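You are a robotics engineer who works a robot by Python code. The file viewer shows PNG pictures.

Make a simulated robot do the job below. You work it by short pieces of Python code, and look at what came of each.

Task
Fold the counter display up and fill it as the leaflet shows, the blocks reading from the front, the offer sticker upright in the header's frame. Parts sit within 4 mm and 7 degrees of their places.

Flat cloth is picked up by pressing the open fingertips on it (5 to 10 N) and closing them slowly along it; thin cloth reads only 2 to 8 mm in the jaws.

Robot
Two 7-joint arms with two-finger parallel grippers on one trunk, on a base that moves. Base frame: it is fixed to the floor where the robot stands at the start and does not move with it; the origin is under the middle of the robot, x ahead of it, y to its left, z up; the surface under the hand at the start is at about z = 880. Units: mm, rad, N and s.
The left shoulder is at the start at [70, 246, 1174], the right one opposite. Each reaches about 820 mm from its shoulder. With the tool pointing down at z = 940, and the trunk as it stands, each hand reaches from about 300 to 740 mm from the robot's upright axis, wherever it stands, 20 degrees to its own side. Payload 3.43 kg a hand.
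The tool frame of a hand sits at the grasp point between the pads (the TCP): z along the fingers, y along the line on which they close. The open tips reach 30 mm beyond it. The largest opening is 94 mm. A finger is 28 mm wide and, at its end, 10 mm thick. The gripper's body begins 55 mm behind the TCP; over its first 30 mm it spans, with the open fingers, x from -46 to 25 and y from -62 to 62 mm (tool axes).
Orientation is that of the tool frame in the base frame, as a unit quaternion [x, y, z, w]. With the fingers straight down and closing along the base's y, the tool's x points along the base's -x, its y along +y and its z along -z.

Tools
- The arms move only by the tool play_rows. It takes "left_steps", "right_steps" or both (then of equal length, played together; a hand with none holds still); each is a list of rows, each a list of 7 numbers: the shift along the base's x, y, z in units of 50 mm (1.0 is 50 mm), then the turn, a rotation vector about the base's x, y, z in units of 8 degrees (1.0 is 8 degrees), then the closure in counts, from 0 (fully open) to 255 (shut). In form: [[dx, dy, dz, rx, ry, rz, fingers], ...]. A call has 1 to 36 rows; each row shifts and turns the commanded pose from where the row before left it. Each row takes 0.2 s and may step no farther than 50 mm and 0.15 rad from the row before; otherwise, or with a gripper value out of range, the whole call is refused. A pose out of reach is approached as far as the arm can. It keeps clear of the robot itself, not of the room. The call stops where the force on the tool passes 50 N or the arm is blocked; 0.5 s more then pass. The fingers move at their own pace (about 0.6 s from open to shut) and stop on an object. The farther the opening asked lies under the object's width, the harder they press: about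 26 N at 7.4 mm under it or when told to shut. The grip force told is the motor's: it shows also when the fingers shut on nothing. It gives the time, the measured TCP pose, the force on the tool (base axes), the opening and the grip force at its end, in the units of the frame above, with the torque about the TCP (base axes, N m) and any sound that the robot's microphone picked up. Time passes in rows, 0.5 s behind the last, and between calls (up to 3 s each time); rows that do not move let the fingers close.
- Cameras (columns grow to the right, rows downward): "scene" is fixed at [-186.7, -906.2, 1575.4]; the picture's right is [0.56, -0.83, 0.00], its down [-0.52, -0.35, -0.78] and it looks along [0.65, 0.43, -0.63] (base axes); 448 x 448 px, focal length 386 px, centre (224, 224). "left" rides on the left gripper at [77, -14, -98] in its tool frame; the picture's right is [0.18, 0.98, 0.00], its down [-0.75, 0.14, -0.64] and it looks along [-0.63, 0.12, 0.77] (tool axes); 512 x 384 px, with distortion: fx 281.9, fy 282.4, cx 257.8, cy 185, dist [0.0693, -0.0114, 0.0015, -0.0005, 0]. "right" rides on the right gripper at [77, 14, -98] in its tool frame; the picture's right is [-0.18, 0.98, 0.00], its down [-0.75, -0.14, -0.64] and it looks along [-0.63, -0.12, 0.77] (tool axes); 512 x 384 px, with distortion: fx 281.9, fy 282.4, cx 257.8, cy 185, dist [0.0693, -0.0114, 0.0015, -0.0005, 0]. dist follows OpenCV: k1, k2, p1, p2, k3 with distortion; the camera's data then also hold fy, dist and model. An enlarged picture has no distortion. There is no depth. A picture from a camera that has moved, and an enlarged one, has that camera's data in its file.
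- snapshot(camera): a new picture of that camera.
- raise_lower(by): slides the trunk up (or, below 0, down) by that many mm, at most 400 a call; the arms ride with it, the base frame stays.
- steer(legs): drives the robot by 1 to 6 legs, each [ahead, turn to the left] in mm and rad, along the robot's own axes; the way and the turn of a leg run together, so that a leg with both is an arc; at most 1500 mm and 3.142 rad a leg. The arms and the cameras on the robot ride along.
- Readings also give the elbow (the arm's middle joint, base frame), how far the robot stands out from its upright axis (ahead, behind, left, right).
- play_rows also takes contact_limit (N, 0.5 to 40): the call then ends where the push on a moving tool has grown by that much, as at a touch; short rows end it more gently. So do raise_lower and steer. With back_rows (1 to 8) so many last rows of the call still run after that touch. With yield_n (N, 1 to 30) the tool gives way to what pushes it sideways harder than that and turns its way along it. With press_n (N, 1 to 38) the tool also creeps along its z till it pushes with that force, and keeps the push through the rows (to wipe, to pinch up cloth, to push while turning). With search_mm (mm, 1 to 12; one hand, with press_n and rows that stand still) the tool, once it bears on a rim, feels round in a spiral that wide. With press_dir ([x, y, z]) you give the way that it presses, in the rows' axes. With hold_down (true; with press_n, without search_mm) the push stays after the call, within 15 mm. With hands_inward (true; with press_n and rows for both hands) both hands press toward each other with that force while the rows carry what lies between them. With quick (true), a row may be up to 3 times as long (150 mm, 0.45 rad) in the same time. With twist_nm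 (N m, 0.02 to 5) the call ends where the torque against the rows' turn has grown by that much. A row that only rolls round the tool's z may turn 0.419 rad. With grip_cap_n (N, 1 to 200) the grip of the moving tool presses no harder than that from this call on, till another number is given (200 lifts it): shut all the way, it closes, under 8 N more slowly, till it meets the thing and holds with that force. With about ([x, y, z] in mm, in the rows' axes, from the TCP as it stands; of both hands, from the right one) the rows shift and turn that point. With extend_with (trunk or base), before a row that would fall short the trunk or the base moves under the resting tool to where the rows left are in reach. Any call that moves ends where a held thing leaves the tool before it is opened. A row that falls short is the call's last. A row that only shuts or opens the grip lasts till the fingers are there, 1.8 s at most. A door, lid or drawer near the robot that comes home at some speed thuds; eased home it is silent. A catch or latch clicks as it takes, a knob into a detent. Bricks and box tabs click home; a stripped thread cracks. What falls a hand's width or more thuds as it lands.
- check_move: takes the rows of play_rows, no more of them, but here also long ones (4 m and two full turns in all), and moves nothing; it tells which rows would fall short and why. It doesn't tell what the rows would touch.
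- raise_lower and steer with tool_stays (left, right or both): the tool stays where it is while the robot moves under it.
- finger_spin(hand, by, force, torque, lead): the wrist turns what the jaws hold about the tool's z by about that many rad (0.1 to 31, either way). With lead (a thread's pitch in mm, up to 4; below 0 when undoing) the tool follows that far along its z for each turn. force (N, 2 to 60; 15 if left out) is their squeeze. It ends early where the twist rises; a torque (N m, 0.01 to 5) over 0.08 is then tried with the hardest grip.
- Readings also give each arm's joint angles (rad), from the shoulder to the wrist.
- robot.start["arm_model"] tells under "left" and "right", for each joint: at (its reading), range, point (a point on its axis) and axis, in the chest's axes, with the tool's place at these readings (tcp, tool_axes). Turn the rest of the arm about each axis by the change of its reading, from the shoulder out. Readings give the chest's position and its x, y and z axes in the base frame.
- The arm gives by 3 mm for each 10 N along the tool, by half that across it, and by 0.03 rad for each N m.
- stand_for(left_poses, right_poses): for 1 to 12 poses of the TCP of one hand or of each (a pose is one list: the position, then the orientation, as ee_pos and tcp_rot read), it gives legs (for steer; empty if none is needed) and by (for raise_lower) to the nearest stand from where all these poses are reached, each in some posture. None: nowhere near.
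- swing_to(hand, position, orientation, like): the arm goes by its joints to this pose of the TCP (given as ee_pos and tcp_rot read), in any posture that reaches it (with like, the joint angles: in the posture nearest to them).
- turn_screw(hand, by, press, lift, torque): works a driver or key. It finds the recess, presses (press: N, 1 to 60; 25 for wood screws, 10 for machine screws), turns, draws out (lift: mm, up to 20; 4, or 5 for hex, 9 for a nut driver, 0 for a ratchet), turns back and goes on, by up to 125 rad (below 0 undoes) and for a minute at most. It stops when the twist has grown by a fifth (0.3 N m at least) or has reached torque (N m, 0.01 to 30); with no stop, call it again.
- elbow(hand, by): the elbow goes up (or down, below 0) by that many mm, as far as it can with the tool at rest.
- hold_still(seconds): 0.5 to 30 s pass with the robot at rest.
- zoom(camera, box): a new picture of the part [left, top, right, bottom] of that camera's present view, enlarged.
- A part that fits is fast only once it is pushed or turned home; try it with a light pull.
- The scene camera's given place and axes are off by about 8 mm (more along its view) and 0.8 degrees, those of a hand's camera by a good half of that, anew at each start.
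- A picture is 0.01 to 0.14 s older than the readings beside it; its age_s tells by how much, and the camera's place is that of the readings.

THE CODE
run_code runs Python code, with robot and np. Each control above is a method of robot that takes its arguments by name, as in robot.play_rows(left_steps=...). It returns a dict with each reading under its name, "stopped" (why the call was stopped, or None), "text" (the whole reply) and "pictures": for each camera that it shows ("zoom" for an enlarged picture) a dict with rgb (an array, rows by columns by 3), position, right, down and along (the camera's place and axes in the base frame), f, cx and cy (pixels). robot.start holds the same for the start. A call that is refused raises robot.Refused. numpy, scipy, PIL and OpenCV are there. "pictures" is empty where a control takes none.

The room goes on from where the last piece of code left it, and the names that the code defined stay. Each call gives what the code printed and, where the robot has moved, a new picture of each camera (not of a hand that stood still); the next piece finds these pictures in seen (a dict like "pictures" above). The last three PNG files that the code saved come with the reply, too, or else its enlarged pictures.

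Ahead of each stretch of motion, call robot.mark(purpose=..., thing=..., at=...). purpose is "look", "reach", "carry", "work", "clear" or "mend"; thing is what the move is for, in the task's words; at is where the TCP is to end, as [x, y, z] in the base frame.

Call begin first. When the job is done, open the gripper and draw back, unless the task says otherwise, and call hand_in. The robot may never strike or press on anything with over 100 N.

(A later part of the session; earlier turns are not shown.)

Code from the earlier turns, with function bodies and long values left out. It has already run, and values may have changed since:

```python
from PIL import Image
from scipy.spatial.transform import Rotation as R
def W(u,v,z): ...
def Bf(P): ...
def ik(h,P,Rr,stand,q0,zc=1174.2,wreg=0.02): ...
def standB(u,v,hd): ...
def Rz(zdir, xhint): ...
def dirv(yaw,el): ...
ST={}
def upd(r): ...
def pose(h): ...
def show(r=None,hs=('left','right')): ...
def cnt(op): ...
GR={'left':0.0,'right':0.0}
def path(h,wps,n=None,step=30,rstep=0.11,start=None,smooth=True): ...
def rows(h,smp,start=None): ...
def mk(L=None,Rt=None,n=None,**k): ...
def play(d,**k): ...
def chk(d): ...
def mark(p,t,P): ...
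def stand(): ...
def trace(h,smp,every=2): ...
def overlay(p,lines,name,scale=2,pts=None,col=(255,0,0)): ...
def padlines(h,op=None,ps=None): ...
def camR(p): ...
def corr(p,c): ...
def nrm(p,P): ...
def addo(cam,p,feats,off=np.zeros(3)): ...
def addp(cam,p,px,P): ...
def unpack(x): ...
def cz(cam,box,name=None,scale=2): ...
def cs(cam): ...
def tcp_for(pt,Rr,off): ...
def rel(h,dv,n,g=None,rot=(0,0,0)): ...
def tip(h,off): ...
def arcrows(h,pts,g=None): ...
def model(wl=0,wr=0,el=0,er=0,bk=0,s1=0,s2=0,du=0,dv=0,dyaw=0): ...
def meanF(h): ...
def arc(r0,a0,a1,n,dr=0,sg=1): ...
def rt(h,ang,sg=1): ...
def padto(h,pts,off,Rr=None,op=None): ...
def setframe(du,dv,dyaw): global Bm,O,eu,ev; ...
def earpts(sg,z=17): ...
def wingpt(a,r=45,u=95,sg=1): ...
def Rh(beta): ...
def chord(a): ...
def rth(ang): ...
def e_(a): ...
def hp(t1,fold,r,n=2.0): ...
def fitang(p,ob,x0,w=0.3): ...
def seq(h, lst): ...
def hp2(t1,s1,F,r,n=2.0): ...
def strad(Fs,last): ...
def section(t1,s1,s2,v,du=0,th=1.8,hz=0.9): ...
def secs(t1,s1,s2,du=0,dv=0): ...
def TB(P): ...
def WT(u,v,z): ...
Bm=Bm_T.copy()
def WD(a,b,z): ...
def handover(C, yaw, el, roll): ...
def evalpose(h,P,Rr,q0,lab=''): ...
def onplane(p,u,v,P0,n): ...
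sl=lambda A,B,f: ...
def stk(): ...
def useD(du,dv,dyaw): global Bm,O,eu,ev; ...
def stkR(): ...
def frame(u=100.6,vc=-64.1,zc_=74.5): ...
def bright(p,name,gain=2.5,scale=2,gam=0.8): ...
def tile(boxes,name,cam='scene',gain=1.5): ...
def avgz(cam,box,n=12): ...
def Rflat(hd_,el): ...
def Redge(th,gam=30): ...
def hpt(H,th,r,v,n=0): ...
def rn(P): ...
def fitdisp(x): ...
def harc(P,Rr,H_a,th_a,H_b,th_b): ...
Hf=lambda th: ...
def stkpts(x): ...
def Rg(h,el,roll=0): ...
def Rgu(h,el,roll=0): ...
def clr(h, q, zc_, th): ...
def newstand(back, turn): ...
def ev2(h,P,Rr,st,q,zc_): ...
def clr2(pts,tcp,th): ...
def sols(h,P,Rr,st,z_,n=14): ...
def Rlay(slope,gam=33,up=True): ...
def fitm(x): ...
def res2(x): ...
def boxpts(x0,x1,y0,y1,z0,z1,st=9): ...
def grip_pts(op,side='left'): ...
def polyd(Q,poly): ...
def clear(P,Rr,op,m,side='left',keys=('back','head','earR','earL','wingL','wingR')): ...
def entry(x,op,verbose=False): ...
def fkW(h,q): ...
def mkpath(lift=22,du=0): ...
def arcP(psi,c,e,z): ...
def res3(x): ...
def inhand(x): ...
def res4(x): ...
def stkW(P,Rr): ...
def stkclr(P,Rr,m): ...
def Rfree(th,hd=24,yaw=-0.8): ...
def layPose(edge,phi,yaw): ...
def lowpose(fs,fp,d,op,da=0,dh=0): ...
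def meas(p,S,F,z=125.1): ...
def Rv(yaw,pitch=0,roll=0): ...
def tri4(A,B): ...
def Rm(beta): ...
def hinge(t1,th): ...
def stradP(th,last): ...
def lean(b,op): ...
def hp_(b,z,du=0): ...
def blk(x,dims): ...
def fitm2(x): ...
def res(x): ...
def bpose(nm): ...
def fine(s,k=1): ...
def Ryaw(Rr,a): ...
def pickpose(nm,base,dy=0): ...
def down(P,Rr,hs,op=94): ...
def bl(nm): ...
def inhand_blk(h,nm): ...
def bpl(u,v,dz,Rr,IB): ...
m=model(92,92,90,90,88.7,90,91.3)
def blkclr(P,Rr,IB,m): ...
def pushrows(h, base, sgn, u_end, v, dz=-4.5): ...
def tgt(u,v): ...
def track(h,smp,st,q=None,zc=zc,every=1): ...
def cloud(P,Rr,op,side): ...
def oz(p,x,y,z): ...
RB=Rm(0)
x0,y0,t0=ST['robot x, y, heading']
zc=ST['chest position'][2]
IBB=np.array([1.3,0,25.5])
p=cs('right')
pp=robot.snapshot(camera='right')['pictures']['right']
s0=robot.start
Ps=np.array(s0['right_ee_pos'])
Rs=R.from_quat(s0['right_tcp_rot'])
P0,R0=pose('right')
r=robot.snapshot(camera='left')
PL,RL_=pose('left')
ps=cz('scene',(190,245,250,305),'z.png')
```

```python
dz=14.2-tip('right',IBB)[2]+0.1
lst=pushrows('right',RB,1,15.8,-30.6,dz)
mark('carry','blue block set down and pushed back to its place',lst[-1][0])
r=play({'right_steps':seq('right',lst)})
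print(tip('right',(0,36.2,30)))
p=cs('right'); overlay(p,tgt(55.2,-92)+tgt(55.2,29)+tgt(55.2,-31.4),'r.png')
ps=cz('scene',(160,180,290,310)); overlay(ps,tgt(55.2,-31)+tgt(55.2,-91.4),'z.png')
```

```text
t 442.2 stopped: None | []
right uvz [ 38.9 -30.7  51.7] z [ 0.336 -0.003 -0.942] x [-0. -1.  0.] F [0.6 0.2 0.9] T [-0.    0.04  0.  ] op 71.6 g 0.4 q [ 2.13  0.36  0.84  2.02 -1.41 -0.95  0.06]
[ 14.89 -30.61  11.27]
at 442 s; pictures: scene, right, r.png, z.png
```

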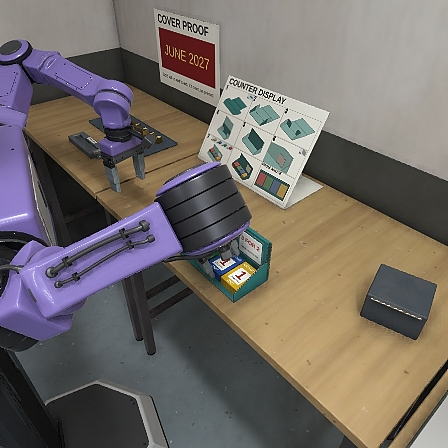

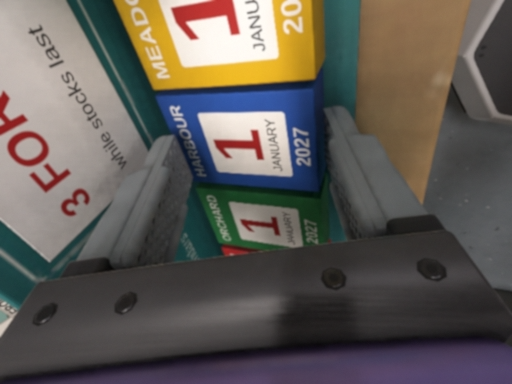

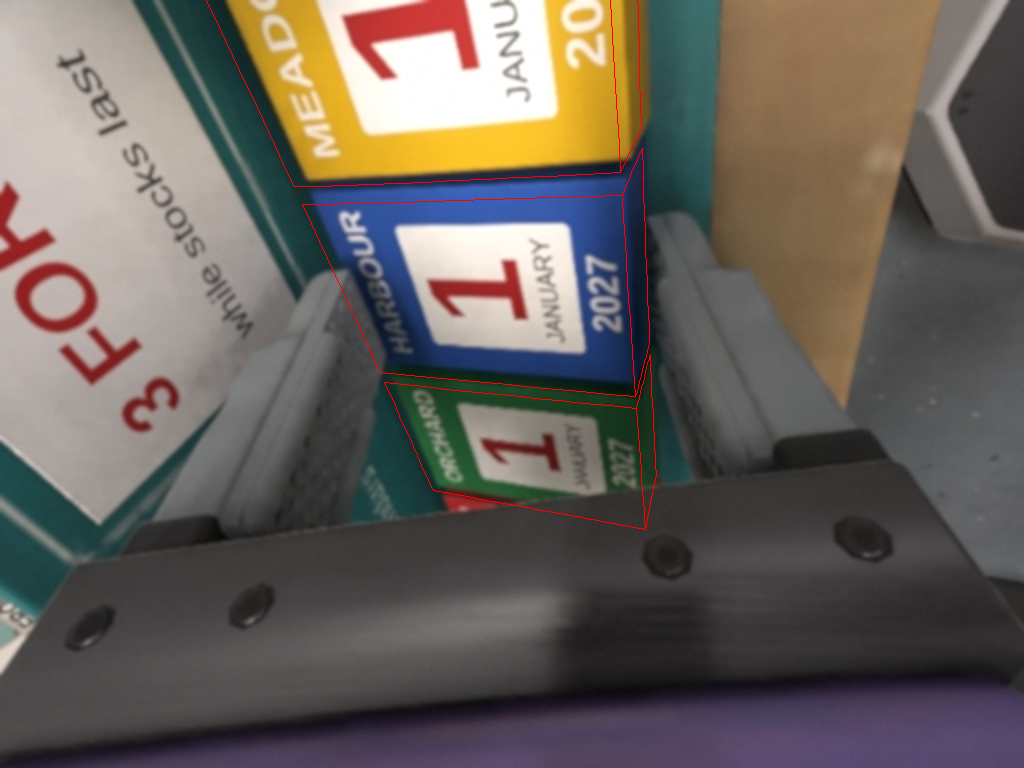

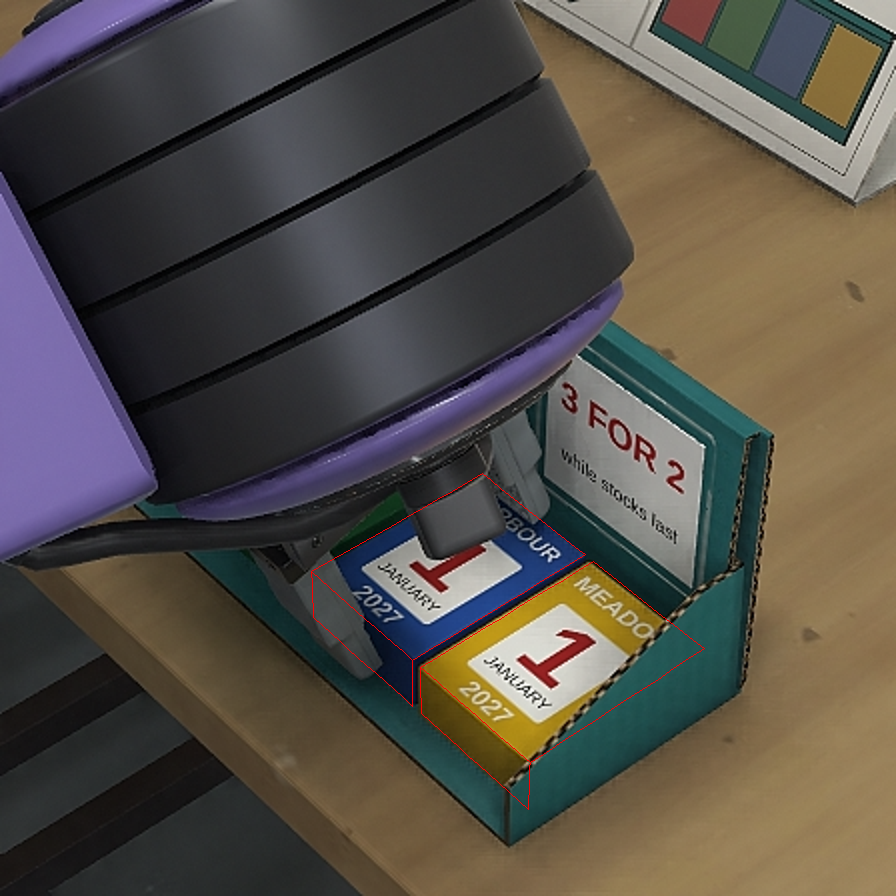

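```python
ps=cs('scene'); cam=ps['position']; print(np.round(Bf(cam)))
tg=[W(u,v,z) for u,v,z in[(0,125,0),(0,125,30),(105,125,64),(108,125,120),(108,-125,120),(0,-125,0),(108,-125,0),(50,0,25)]]
def segd(a,b,c,d):
    A=np.linspace(a,b,25);B=np.linspace(c,d,60); return np.min(np.linalg.norm(A[:,None]-B[None],axis=2))
R20=R.from_rotvec(Bm@np.array([0,-np.radians(20),0]))*RB
R35=R.from_rotvec(Bm@np.array([0,-np.radians(35),0]))*RB
for nm,Pe,Re in [('a',W(-80,-20,170),R20),('b',W(-60,60,180),R20),('c',W(-100,-100,150),R20),('d',W(-60,-30,250),R20),('e',W(-200,-330,170),RB),('f',W(-120,-20,130),RB),('g',W(-90,20,150),RB)]:
    sm=path('right',[(W(33,-30.7,58),None),(W(20,-30.7,95),None),(Pe,Re)])
    q=np.array(ST['right_joint angles'])
    for s in sm: q,e,mg,pts=ik('right',s[0],s[1],(x0,y0,t0),q,zc)
    ch=[pts[1],pts[3],pts[5],Pe]
    d=[round(min(segd(ch[i],ch[i+1],cam,t) for i in range(3))) for t in tg]
    print(nm,round(e,1),round(mg,2),np.round(Bf(pts[3])),d)
```

```text
[-388. -549.  691.]
a 0.0 0.07 [-233. -338.  413.] [12, 5, 43, 58, 73, 37, 61, 22]
b 0.0 0.29 [-178. -263.  435.] [27, 17, 10, 10, 89, 114, 111, 59]
c 15.1 0.0 [-283. -393.  257.] [8, 7, 62, 71, 141, 69, 119, 61]
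d 0.0 0.22 [-250. -342.  426.] [10, 8, 34, 43, 80, 43, 68, 29]
e 0.0 0.13 [-525. -384.  295.] [79, 87, 94, 113, 76, 11, 49, 43]
f 0.0 0.14 [-218. -330.  405.] [22, 18, 35, 52, 67, 38, 57, 13]
g 0.0 0.31 [-189. -291.  419.] [1, 12, 8, 23, 67, 81, 81, 28]
at 442 s; pictures: none, as the robot has not moved
```

```python
P0,R0=pose('right')
Pe=W(-35,-110,215)
sm=[(W(34.5,-30.7,58),R0,GR['right'])]+path('right',[(W(22,-31,93),R20,72),(W(5,-50,145),R20,84),(Pe,R20,94)],start=(W(34.5,-30.7,58),R0),step=30)
for a in sm[:4]: print(np.round(Bf(a[0])),clear(a[0],a[1],76,m,'right'))
rw=rows('right',sm); lw=[[0,0,0,0,0,0,0.0]]*len(rw)
D={'right_steps':rw,'left_steps':lw}
c=chk(D)
if 'every row is in reach' in c['text']:
    mark('clear','right hand back from the blue block',Pe)
    r=play(D)
    p=cs('right'); overlay(p,[],'r.png')
    ps=cz('scene',(160,180,290,310),'z.png')
```

```text
[ 34. -31.  58.] {'F': (np.float64(10.6), 'floor'), 'B': (np.float64(29.2), 'head')}
[ 25. -30.  84.] {'F': (np.float64(21.7), 'head'), 'B': (np.float64(52.1), 'head')}
[ 16. -35. 110.] {'F': (np.float64(30.4), 'head'), 'B': (np.float64(77.5), 'head')}
[  9. -45. 136.] {'F': (np.float64(38.3), 'head'), 'B': (np.float64(102.8), 'head')}
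8 rows: every row is in reach
t 444.4 stopped: None | []
left uvz [-26.2 262.2 171.1] z [ 0.001 -0.005 -1.   ] x [ 0.19 -0.98  0.01] F [-0.4  0.1  0. ] T [-0.01 -0.   -0.01] op 94.1 g 0.0 q [ 2.57  1.18  0.82  2.46  1.4   1.73 -0.53]
right uvz [ -34.1 -109.2  214.1] z [ 0.351  0.002 -0.936] x [ 0. -1. -0.] F [ 0.2 -0.3 -0.4] T [-0.01  0.03 -0.01] op 93.7 g 0.0 q [ 2.62  0.86  0.87  2.32 -0.93 -1.3  -0.21]
at 444 s; pictures: scene, right, left, r.png, z.png
```

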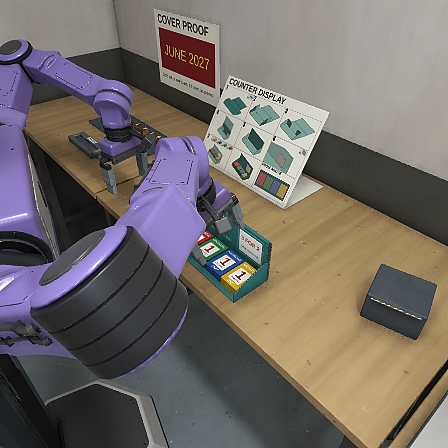

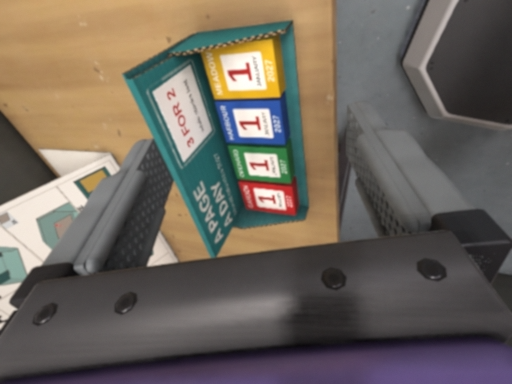

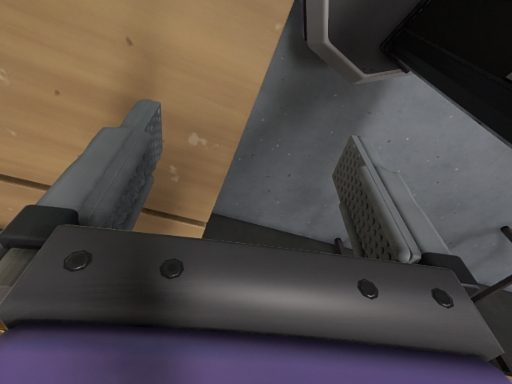

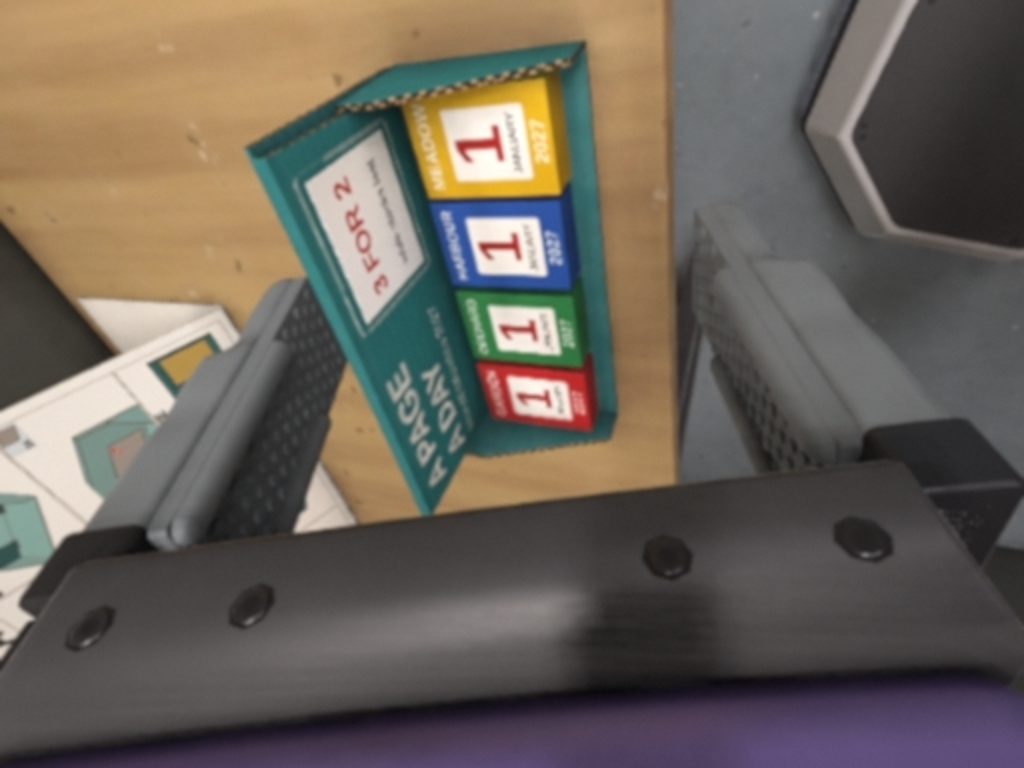

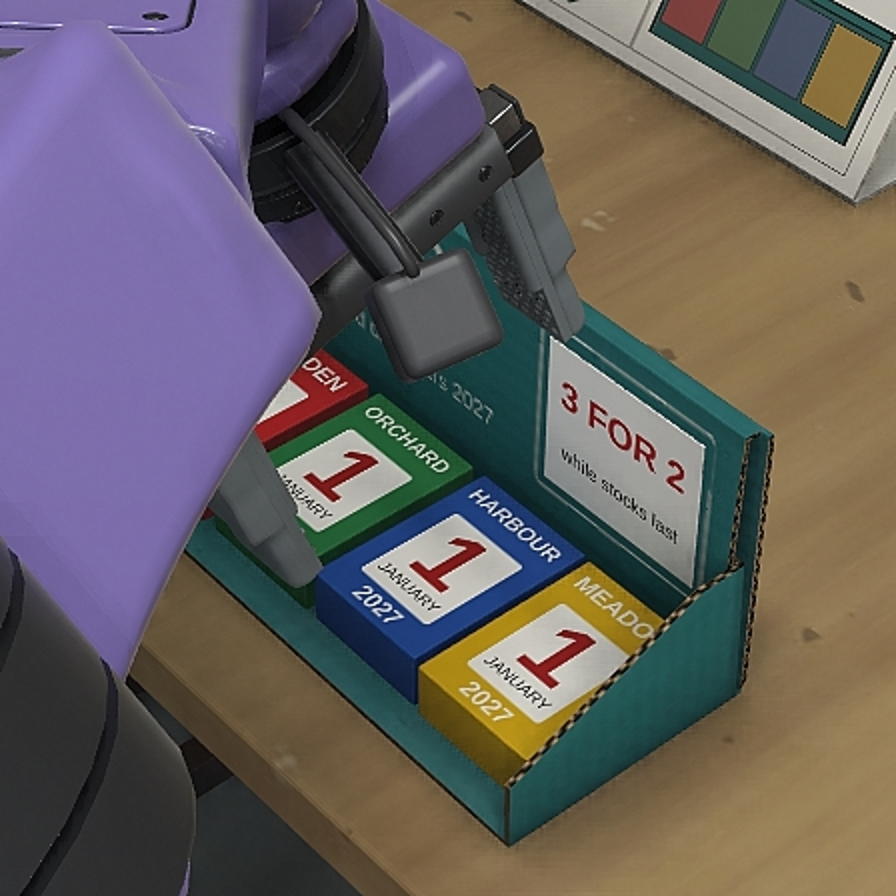

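```python
mm=model(wl=90,wr=90,el=90,er=90,bk=90,s1=90,s2=90,du=0.5,dv=-1.2)
p=cz('right',(110,10,330,265))
overlay(p,[mm['floor'],mm['wingL'],mm['wingR'],mm['back']]+[tgt(54.5,v-1.2)[0] for v in(90.6,30.2,-30.2,-90.6)],'r.png')
p2=cz('right',(205,170,325,260)); overlay(p2,[mm['floor'],mm['wingL']],'r2.png')
pl=cz('scene',(245,155,305,205),'leaf.png')
```

```text
at 444 s; pictures: r.png, r2.png, leaf.png
```

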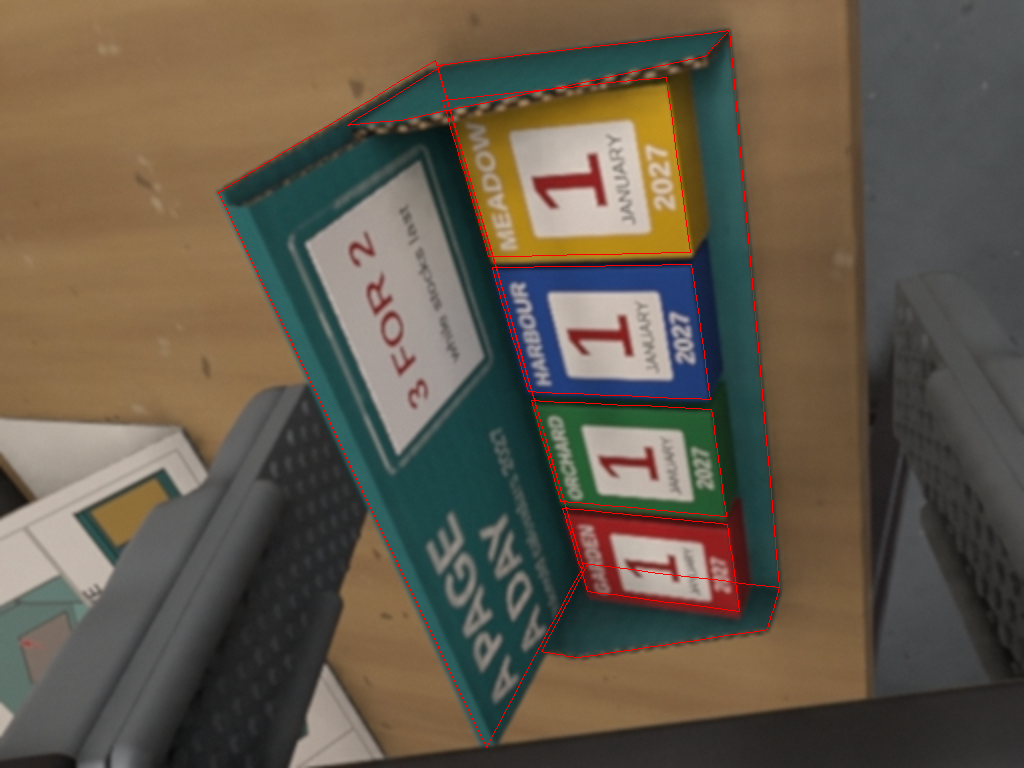

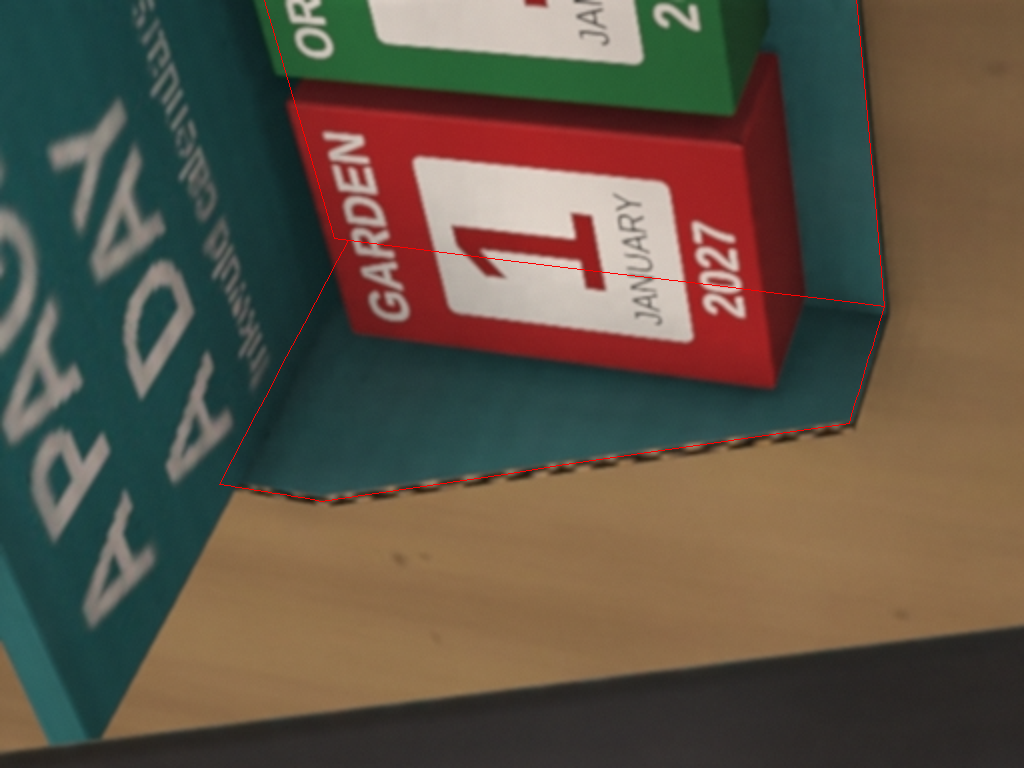

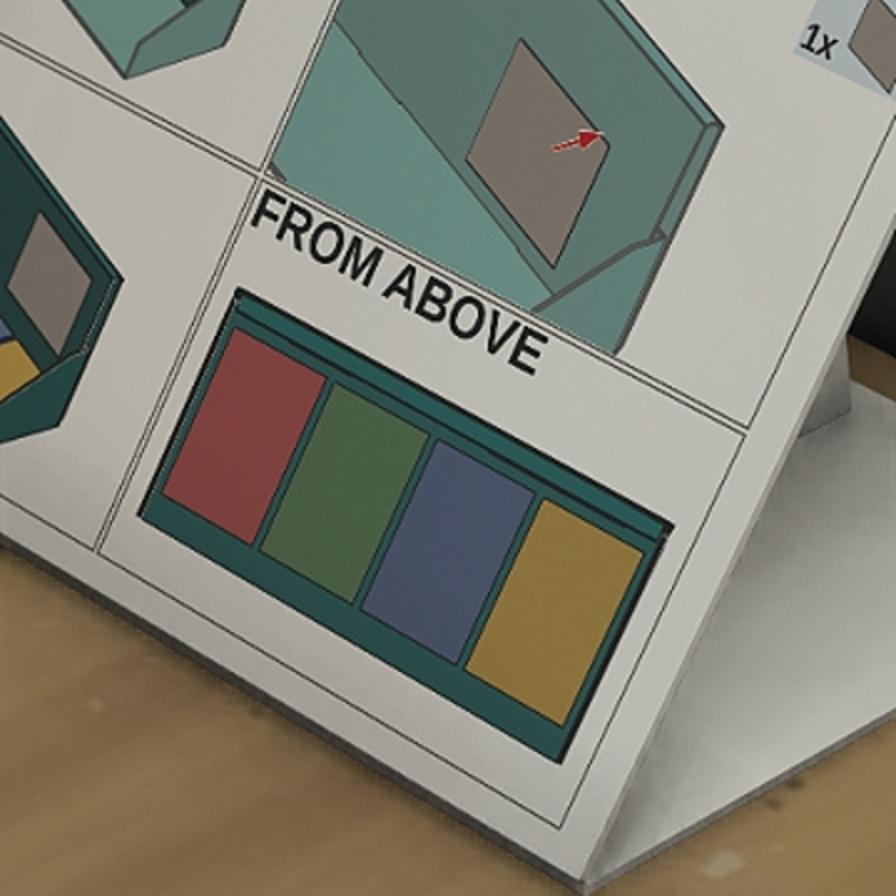

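```python
import cv2
H=cv2.getPerspectiveTransform(np.float32([(238,290),(675,525),(560,763),(139,515)]),np.float32([(109.3,125.6),(109.3,-125.6),(0,-125.6),(0,125.6)]))
for nm,c in dict(red=[(239,329),(326,377),(250,545),(163,494)],green=[(336,384),(429,434),(351,603),(261,549)],blue=[(439,440),(533,492),(456,664),(361,608)],yellow=[(544,499),(643,553),(563,725),(465,668)]).items():
    q=cv2.perspectiveTransform(np.float32([c]),H)[0]; print(nm,np.round(q.mean(0),1))
# real ones in the right camera
fl=np.array([oz(p,731,31,1.0),oz(p,781,592,1.0)]); print('floor front corners',fl)
for nm,c in dict(yellow=[(499,258),(692,254)],blue=[(500,267),(694,264),(712,398),(534,392)],green=[(535,403),(712,410),(727,519),(564,505)]).items():
    print(nm,np.array([oz(p,x,y,25.7) for x,y in c]).tolist())
print('red',[oz(p2,x,y,25.7).tolist() for x,y in[(289,101),(742,144),(776,388),(354,333)]], 'floor',oz(p2,884,313,2.7))
ps=cz('scene',(228,215,282,272),'z.png')
ps0=cs('scene'); overlay(ps0,[],'s.png')
Image.fromarray(np.asarray(robot.start['pictures']['scene']['rgb']).astype(np.uint8)).resize((896,896),Image.BICUBIC).save('s0.png')
```

```text
red [54.  90.3]
green [54.  29.7]
blue [ 53.8 -30.8]
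yellow [ 53.8 -91. ]
floor front corners [[   0.2 -124.8    1. ]
 [   0.3  126.5    1. ]]
yellow [[90.3, -63.3, 25.7], [14.0, -63.2, 25.7]]
blue [[91.0, -59.7, 25.7], [13.7, -59.5, 25.7], [13.8, -4.2, 25.7], [91.9, -3.5, 25.7]]
green [[93.0, 2.1, 25.7], [14.4, 1.5, 25.7], [14.4, 58.4, 25.7], [93.4, 59.3, 25.7]]
red [[93.7, 65.1, 25.7], [14.3, 64.7, 25.7], [14.2, 121.2, 25.7], [94.4, 122.0, 25.7]] floor [  0.5 123.6   2.7]
at 444 s; pictures: z.png, s.png, s0.png
```

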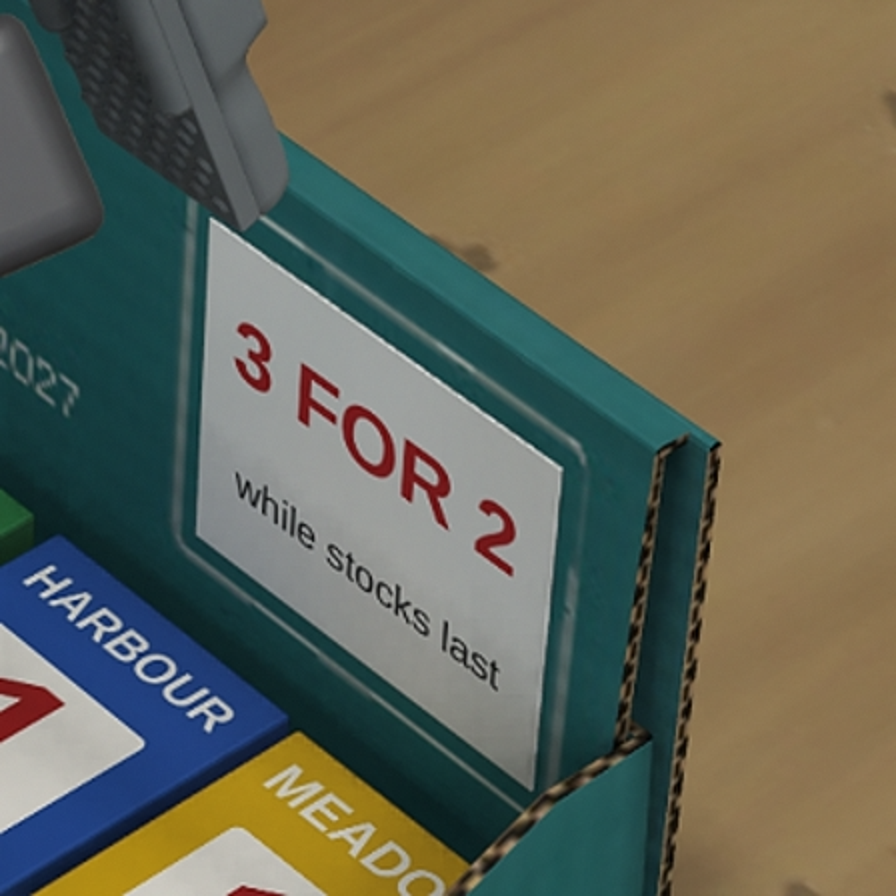

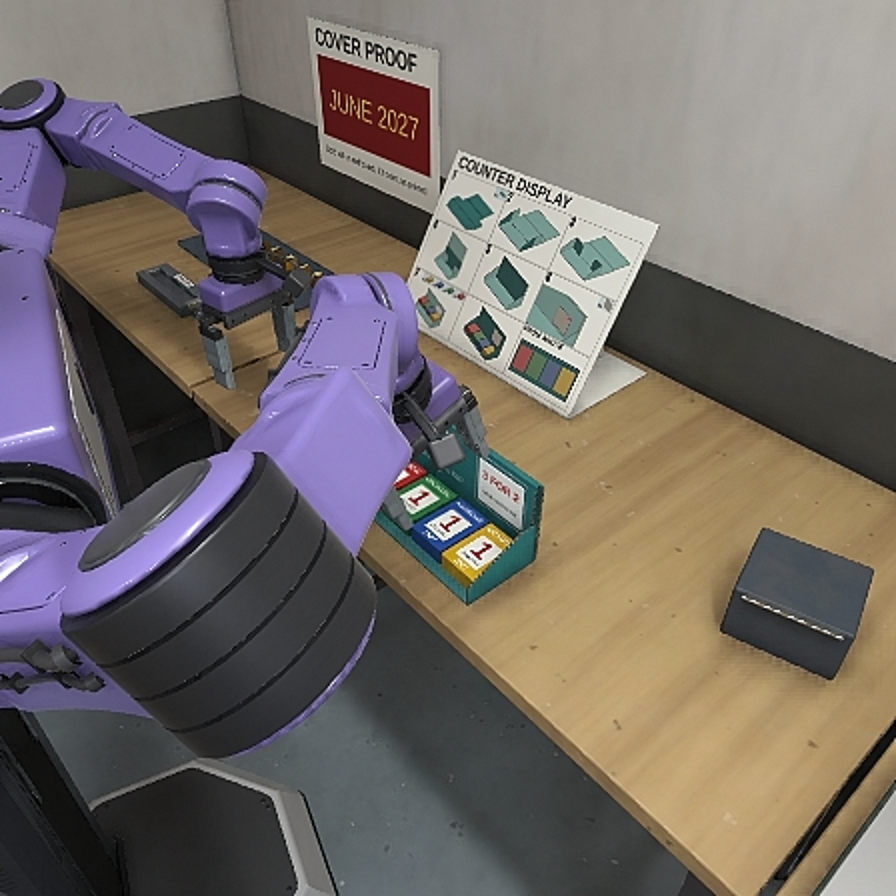

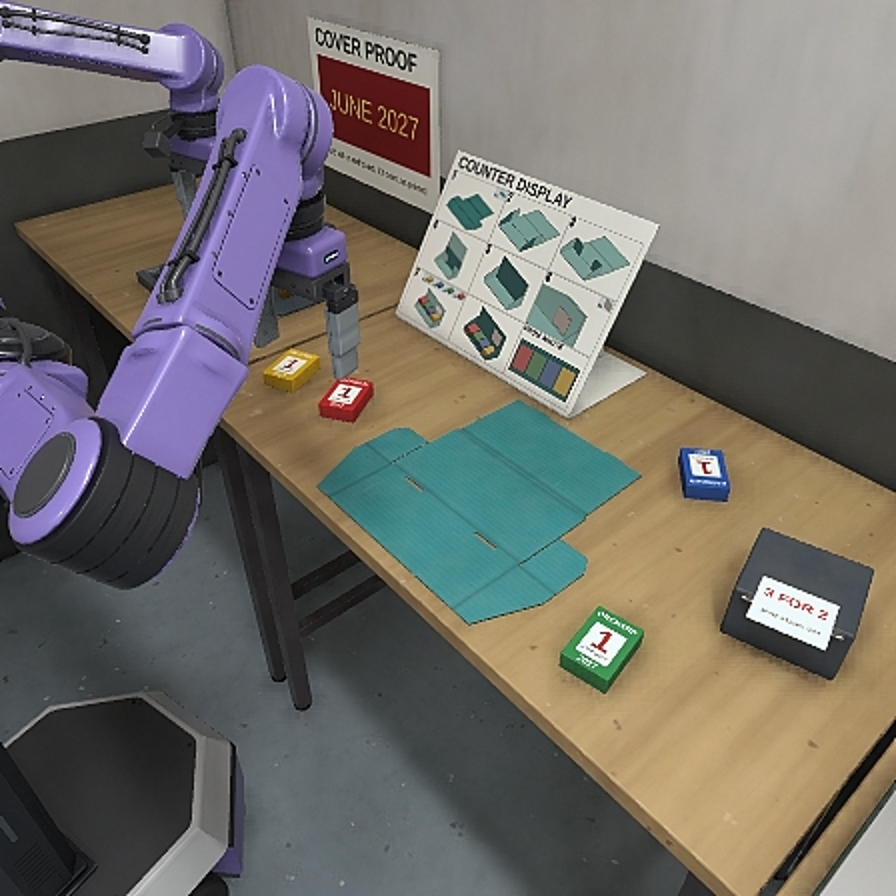

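Request:
hand_in()

```text
Handed in.
```

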